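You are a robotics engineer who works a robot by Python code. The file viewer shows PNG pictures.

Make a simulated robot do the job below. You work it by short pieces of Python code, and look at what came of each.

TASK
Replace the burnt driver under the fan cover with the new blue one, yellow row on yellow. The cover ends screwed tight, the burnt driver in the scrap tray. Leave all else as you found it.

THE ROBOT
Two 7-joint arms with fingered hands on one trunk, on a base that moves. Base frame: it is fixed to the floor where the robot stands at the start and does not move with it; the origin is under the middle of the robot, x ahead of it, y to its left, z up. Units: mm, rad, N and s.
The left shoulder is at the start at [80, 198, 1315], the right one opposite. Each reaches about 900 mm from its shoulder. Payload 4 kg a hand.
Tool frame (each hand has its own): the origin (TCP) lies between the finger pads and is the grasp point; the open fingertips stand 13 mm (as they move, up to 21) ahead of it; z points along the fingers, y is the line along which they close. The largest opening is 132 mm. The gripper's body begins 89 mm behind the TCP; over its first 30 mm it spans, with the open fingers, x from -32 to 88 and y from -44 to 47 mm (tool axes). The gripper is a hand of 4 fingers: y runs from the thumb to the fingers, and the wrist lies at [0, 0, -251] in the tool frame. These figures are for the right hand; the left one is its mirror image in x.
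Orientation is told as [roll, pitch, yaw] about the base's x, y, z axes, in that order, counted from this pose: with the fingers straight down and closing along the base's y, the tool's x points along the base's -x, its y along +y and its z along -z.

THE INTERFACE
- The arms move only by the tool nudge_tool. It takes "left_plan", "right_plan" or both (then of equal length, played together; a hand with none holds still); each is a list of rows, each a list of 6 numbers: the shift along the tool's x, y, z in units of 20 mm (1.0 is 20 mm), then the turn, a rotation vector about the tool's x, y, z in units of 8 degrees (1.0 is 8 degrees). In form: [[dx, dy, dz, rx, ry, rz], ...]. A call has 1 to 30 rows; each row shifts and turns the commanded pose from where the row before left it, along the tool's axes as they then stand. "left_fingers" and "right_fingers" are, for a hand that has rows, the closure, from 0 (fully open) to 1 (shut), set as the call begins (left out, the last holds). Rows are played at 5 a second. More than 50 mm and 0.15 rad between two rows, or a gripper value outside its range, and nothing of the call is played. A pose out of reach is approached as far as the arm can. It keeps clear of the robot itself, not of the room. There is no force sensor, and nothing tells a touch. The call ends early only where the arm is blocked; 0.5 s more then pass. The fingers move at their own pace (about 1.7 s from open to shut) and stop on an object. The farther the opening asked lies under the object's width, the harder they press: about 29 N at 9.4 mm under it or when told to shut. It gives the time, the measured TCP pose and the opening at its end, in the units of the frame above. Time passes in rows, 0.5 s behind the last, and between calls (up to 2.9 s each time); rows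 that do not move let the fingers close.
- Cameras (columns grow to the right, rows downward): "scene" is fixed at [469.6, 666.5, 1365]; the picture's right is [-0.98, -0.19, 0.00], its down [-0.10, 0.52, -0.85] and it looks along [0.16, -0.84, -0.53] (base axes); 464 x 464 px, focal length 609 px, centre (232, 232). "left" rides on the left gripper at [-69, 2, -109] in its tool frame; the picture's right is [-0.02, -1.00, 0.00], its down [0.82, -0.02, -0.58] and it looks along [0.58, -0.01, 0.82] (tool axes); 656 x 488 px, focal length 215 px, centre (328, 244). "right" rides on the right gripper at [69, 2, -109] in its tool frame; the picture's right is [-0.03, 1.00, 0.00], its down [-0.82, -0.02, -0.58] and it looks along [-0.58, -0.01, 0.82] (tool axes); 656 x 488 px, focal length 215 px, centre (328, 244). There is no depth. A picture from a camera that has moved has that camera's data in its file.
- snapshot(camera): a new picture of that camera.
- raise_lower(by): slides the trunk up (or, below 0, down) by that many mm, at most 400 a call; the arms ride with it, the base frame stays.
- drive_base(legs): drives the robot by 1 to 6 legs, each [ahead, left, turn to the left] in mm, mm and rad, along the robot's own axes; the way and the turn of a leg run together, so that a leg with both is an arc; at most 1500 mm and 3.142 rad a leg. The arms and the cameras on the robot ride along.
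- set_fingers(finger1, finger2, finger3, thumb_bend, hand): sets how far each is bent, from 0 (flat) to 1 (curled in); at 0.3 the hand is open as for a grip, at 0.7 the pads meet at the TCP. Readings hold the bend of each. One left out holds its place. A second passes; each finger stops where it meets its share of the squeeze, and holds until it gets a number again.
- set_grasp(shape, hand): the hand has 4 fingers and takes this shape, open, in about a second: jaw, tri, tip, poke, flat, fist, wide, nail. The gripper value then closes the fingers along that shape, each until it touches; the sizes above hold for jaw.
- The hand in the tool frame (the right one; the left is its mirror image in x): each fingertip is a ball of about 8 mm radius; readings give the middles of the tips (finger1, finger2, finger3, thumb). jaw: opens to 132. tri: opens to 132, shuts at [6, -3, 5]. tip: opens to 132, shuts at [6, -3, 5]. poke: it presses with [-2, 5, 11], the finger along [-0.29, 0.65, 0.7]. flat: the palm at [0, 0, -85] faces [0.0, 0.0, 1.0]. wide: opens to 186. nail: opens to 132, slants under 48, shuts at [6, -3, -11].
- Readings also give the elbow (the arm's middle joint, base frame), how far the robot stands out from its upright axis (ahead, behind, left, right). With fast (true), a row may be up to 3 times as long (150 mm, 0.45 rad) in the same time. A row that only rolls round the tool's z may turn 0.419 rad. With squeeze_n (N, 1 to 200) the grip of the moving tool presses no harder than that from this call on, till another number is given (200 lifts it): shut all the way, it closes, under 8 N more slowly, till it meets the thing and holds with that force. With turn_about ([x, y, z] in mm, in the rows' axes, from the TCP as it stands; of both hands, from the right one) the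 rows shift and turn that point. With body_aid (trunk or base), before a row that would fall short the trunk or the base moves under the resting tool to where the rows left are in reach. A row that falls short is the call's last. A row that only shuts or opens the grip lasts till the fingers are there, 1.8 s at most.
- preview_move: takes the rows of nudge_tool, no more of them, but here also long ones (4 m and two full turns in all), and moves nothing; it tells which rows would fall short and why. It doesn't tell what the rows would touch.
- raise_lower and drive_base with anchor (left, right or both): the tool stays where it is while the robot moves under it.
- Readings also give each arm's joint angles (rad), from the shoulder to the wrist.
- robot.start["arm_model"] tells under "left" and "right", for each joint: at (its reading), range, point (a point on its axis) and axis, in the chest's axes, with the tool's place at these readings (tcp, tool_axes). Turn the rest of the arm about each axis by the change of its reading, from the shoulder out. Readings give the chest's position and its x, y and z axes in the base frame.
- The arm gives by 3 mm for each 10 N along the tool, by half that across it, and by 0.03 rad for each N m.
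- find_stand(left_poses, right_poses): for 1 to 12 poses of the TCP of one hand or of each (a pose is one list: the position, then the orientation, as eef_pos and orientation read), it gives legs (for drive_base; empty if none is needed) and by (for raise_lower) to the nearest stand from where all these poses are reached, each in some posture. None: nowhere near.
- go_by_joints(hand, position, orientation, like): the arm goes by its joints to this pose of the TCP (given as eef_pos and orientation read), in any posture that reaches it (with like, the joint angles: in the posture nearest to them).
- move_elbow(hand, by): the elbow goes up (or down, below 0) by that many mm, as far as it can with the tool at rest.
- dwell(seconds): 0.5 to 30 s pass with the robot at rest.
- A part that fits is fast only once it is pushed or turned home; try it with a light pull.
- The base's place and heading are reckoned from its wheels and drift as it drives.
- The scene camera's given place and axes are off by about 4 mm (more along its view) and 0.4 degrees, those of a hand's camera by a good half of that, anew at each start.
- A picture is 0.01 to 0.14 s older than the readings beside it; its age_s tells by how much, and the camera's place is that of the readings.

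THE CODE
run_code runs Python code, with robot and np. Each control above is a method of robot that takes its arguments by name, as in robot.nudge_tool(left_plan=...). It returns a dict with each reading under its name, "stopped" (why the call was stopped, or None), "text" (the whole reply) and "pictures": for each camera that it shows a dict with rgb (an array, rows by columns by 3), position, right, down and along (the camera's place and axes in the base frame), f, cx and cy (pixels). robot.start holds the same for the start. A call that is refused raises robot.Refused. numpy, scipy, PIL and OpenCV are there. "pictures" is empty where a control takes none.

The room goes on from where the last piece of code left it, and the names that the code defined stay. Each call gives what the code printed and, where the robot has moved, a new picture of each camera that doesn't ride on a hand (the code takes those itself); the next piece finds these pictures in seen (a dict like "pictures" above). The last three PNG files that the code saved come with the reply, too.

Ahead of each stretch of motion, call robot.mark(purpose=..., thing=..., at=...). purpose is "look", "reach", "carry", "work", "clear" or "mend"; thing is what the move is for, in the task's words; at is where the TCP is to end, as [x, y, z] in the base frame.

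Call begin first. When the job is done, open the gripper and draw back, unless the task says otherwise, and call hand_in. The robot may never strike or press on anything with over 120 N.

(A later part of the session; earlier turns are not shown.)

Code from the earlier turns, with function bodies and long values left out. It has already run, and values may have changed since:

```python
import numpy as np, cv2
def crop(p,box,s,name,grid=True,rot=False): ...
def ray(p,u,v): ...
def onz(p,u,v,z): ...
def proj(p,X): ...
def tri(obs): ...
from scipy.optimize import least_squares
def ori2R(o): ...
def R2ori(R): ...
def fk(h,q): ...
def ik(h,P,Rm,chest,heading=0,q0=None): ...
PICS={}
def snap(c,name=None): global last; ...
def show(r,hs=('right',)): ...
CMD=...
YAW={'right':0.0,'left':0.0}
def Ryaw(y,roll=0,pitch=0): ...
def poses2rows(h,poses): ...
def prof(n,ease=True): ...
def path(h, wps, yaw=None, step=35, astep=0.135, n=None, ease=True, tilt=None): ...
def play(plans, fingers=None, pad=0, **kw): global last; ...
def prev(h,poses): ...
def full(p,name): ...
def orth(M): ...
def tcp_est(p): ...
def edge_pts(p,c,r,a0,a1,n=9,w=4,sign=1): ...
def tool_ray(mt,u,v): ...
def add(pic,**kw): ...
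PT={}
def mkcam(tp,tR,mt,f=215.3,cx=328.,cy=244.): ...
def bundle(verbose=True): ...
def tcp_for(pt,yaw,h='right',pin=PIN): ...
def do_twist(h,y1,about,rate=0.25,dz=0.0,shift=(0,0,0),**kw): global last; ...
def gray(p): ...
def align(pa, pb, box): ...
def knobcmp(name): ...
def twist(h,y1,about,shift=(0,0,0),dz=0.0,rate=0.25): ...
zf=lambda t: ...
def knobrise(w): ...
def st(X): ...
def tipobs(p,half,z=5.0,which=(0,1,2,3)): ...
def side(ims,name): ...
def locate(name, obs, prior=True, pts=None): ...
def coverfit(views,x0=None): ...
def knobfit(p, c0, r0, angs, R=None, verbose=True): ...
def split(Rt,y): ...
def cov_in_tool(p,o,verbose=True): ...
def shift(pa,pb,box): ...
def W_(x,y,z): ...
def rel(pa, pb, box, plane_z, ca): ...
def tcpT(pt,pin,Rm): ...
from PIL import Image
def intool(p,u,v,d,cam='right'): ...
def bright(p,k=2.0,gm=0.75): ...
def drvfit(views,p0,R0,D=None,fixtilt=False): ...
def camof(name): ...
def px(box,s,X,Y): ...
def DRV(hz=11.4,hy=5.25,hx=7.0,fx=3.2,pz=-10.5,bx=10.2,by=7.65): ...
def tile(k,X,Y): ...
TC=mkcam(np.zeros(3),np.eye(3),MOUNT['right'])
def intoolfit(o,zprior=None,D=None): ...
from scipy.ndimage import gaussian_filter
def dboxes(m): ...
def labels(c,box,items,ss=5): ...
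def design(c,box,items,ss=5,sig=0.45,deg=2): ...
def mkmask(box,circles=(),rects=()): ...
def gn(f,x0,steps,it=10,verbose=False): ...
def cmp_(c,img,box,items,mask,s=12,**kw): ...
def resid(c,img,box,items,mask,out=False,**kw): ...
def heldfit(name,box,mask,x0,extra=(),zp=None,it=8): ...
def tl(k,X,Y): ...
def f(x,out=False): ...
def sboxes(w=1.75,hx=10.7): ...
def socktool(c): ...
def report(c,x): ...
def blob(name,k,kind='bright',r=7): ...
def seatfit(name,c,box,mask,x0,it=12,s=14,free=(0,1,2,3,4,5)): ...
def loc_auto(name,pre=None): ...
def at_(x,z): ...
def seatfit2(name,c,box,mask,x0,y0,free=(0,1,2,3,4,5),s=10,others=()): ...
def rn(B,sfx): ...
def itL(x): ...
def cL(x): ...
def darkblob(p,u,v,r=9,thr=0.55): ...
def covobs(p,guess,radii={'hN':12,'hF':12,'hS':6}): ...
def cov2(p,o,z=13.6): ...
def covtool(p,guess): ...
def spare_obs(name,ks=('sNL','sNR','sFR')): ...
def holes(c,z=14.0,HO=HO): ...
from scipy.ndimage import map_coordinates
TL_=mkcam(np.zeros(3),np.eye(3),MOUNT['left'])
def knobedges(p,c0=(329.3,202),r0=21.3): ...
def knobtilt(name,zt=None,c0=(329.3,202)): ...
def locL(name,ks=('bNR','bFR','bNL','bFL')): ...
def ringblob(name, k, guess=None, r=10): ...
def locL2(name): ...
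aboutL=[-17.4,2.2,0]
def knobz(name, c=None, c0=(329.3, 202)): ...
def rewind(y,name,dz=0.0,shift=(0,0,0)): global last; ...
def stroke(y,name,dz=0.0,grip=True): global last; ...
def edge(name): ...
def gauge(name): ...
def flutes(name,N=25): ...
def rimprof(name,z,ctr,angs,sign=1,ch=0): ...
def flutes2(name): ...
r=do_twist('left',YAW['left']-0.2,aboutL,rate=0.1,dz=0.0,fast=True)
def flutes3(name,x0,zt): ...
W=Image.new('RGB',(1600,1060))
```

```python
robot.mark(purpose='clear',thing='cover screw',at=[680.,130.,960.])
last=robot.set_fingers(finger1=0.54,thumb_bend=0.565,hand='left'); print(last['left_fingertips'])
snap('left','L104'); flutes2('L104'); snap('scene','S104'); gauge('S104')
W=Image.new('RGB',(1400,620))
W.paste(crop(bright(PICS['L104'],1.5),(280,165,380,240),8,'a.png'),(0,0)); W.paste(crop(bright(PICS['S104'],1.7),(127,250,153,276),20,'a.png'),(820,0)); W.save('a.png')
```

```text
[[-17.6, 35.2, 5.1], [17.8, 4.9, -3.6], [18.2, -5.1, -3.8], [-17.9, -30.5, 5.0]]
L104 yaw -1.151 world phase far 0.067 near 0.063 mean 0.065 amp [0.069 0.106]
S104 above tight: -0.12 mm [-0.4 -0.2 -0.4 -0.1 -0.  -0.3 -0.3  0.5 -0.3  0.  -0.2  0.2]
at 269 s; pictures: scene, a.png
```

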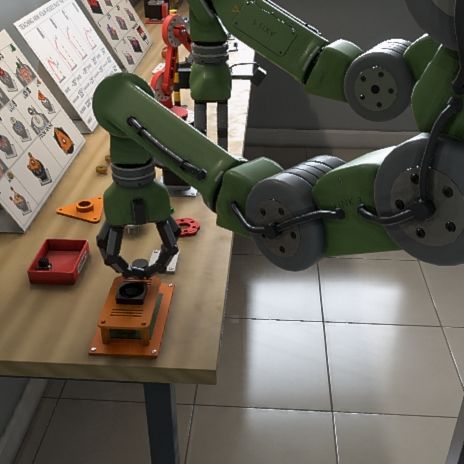

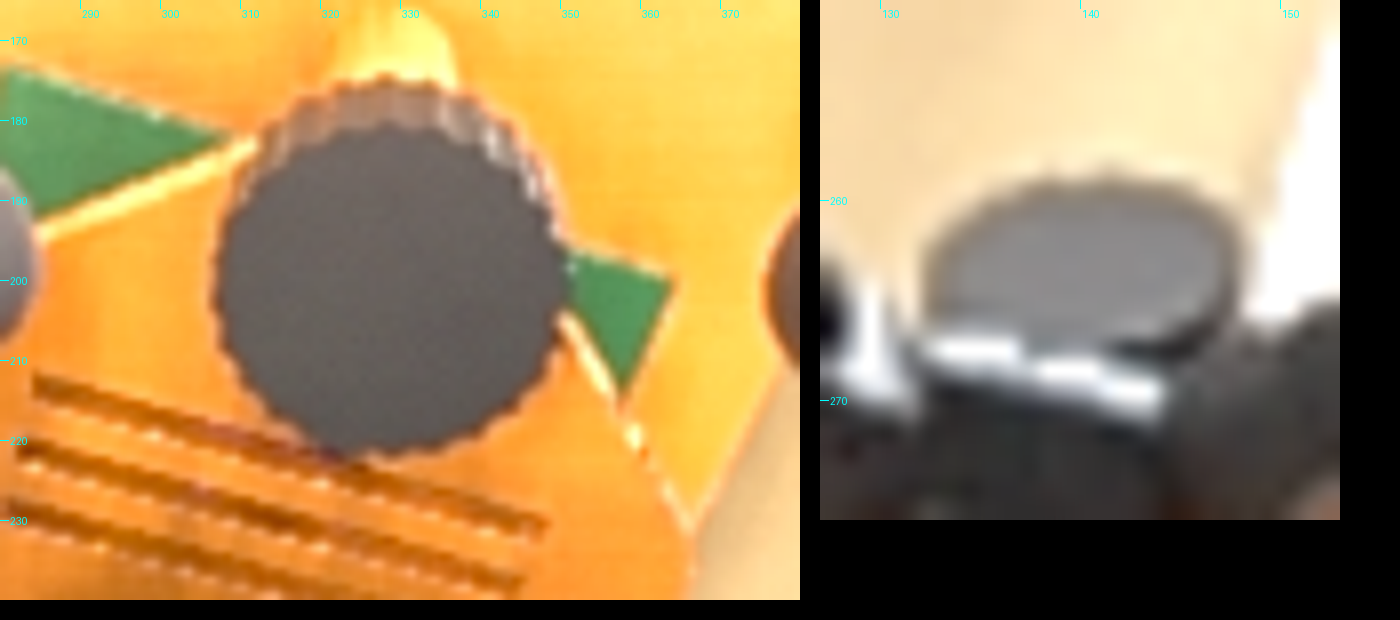

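```python
P0=CMD['left'][0]
r=play({'left':path('left',[P0+np.array([0,0,30.])],n=3,ease=False)})
snap('left','L105')
pl=path('left',[P0+np.array([-12,25,80.]),(660,110,965)],yaw=0.0,step=30); print(len(pl[0])); prev('left',pl[0])
r=play({'left':pl},fingers={'left':0.0})
p=snap('left','L106'); q=snap('right','R106'); s=snap('scene','S106'); gauge('S106')
W=Image.new('RGB',(1400,1000))
W.paste(crop(PICS['S0'],(20,195,240,375),3,'a.png',grid=False),(0,0)); W.paste(crop(s,(20,195,240,375),3,'a.png',grid=False),(700,0))
W.paste(crop(bright(PICS['S0'],1.5),(85,250,185,362),4,'a.png',grid=False),(100,548)); W.paste(crop(bright(s,1.5),(85,250,185,362),4,'a.png',grid=False),(800,548)); W.save('a.png')
Image.fromarray(PICS['L105']['rgb']).resize((1312,976),Image.BICUBIC).save('l.png')
Image.fromarray(p['rgb']).resize((1312,976),Image.BICUBIC).save('m.png')
```

```text
left rows 3 cmd [746.406 -54.679 867.   ] yaw -1.147 err [-1.306 -0.521  1.4  ] [-0.003  0.003 -0.004] width 50.9
10
every row is in reach
left fingertips at the last pose, as now bent (base frame): [[678.0, 145.0, 962.0], [642.0, 115.0, 970.0], [642.0, 105.0, 970.0], [678.0, 79.0, 962.0]]
left rows 10 cmd [660. 110. 965.] yaw 0.0 err [1.9 1.6 2.9] [-0.003  0.003 -0.004] width 131.4
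S106 above tight: 14.36 mm [173.3   0.2  -0.2  -0.1   0.1  -0.4  -0.4   0.4  -0.3  -0.   -0.3   0. ]
at 273 s; pictures: scene, a.png, l.png, m.png
```

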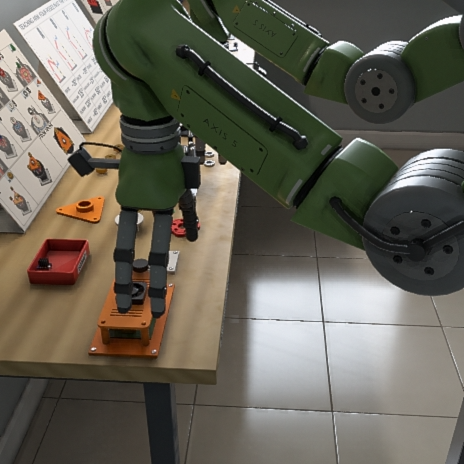

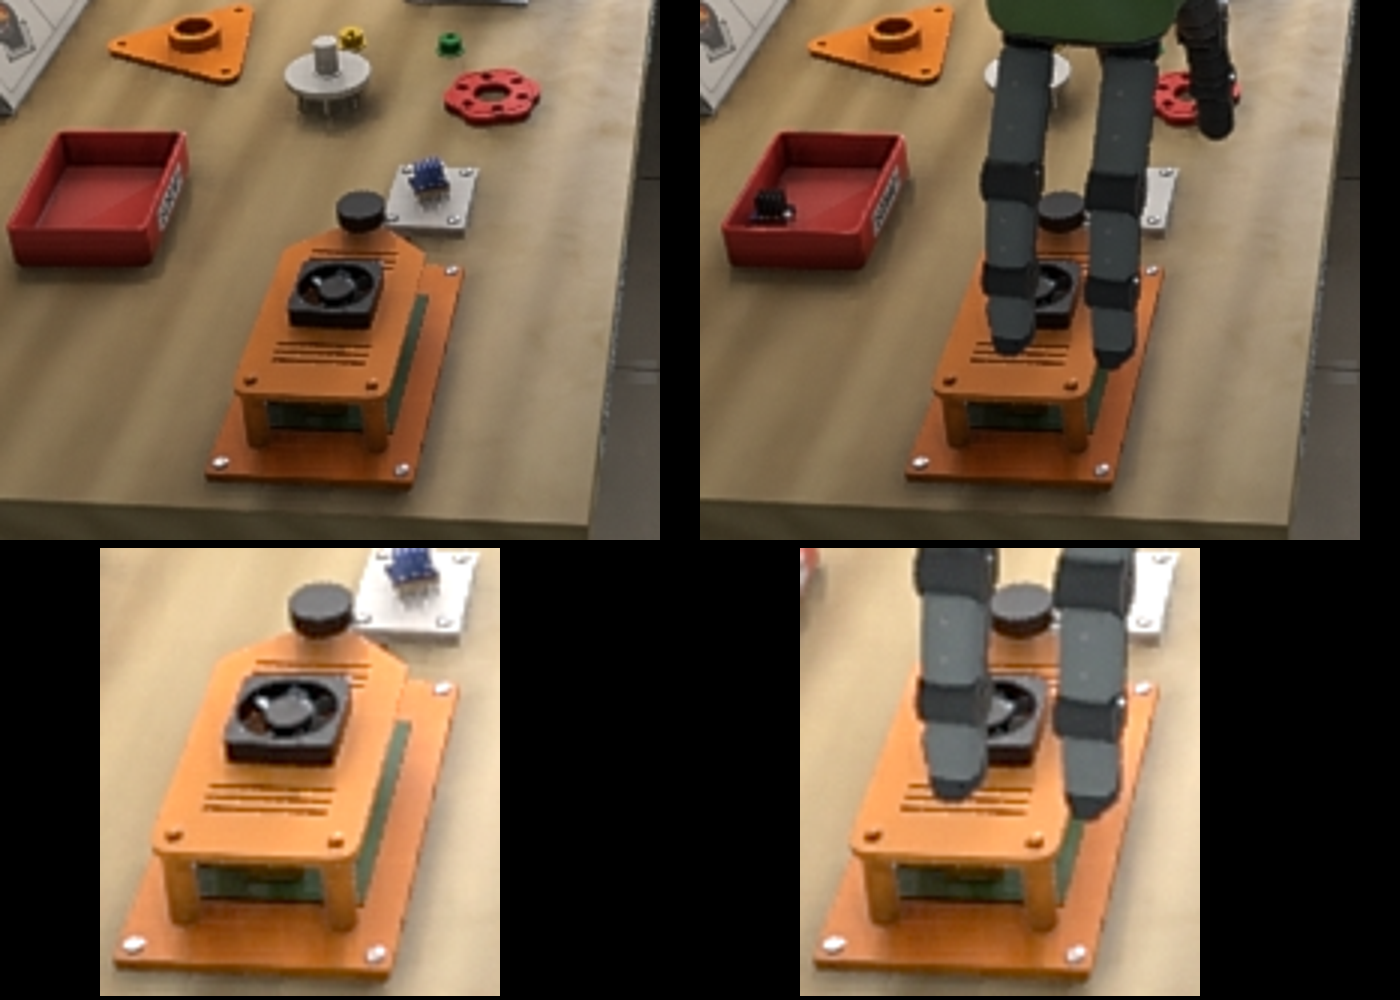

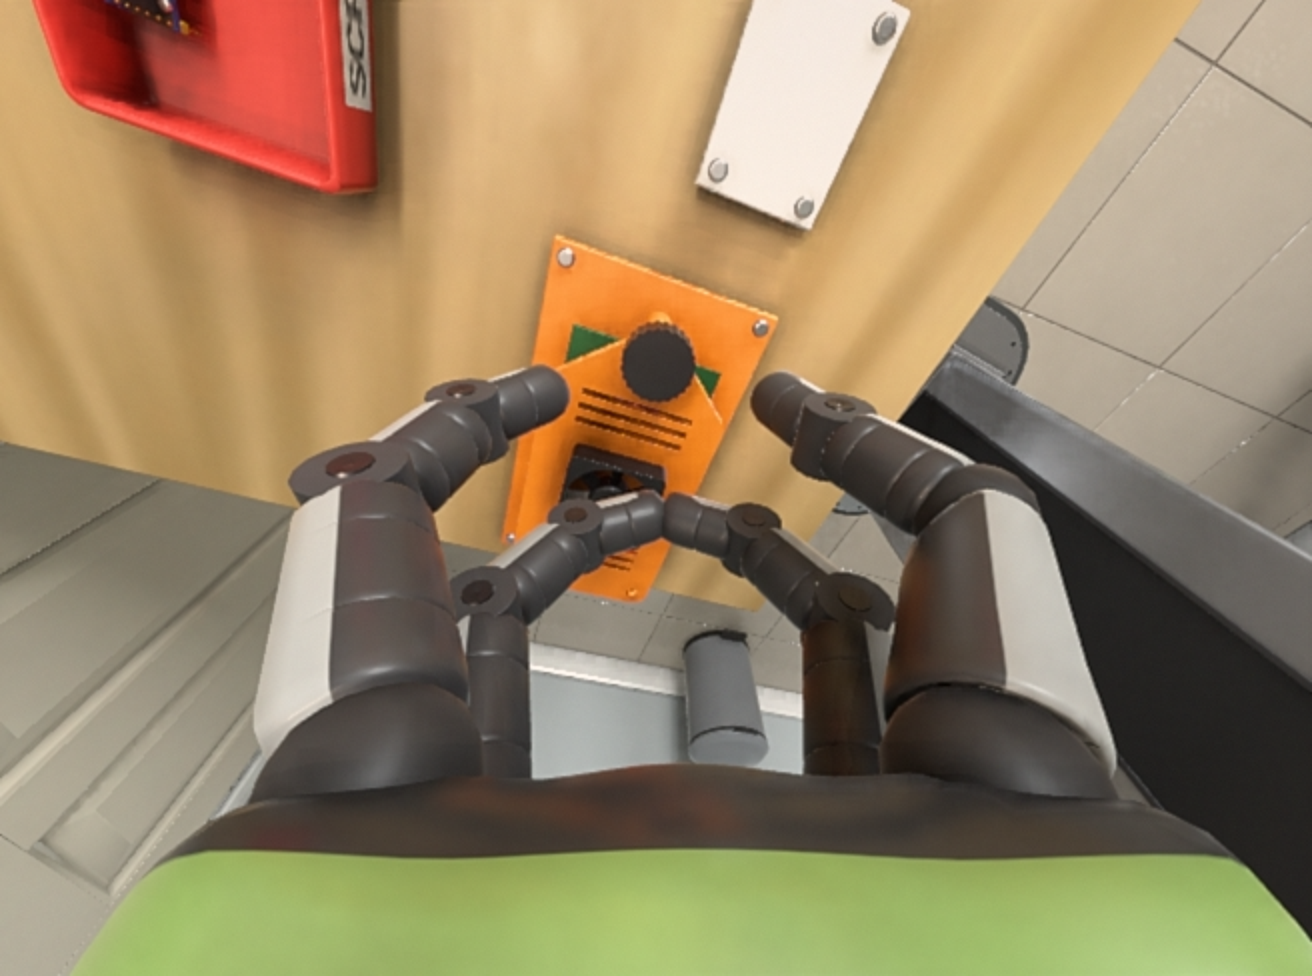

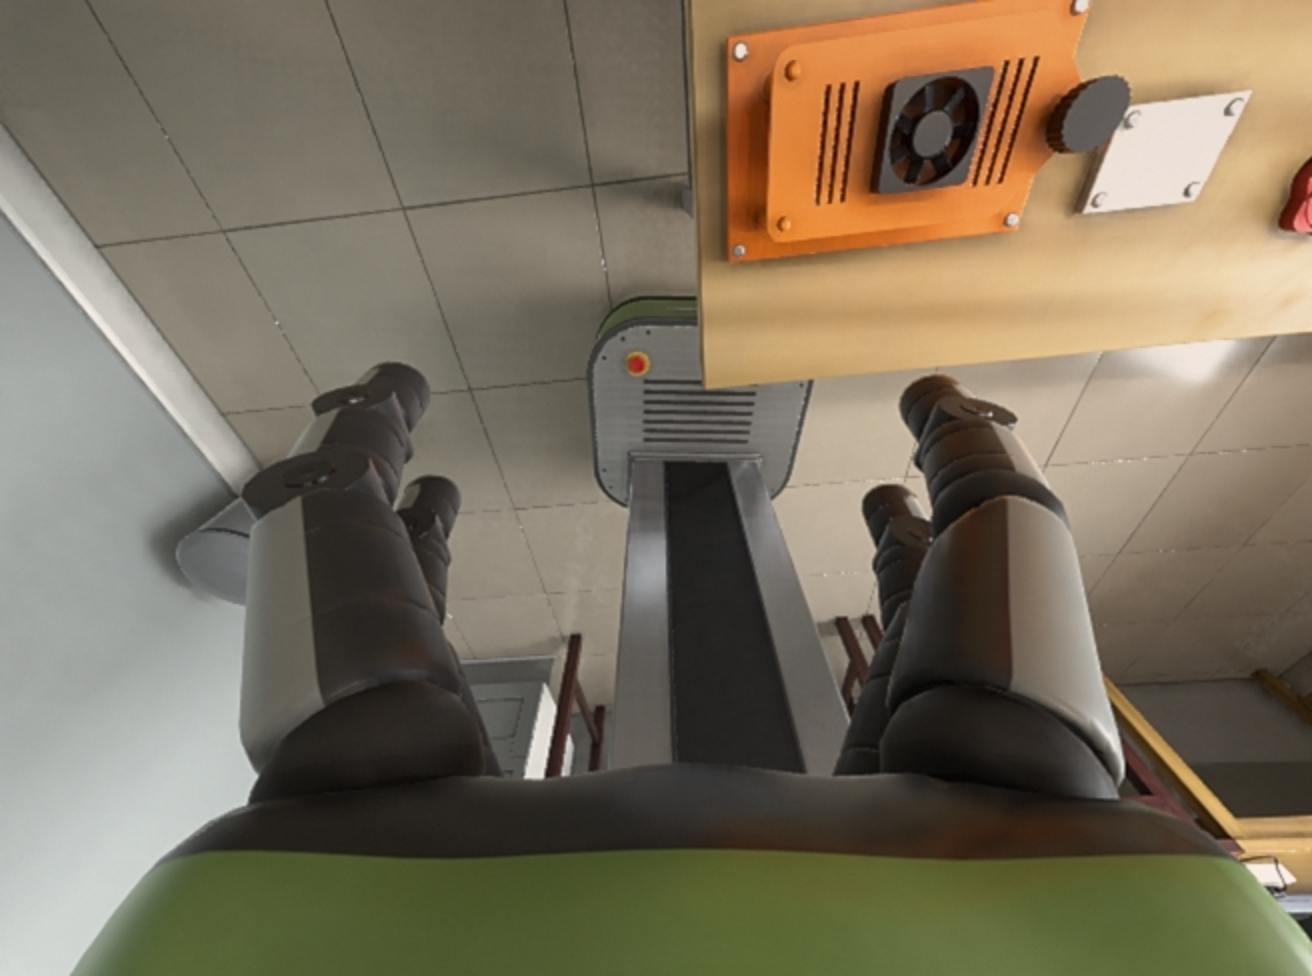

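Request:
hand_in()

```text
Handed in.
```

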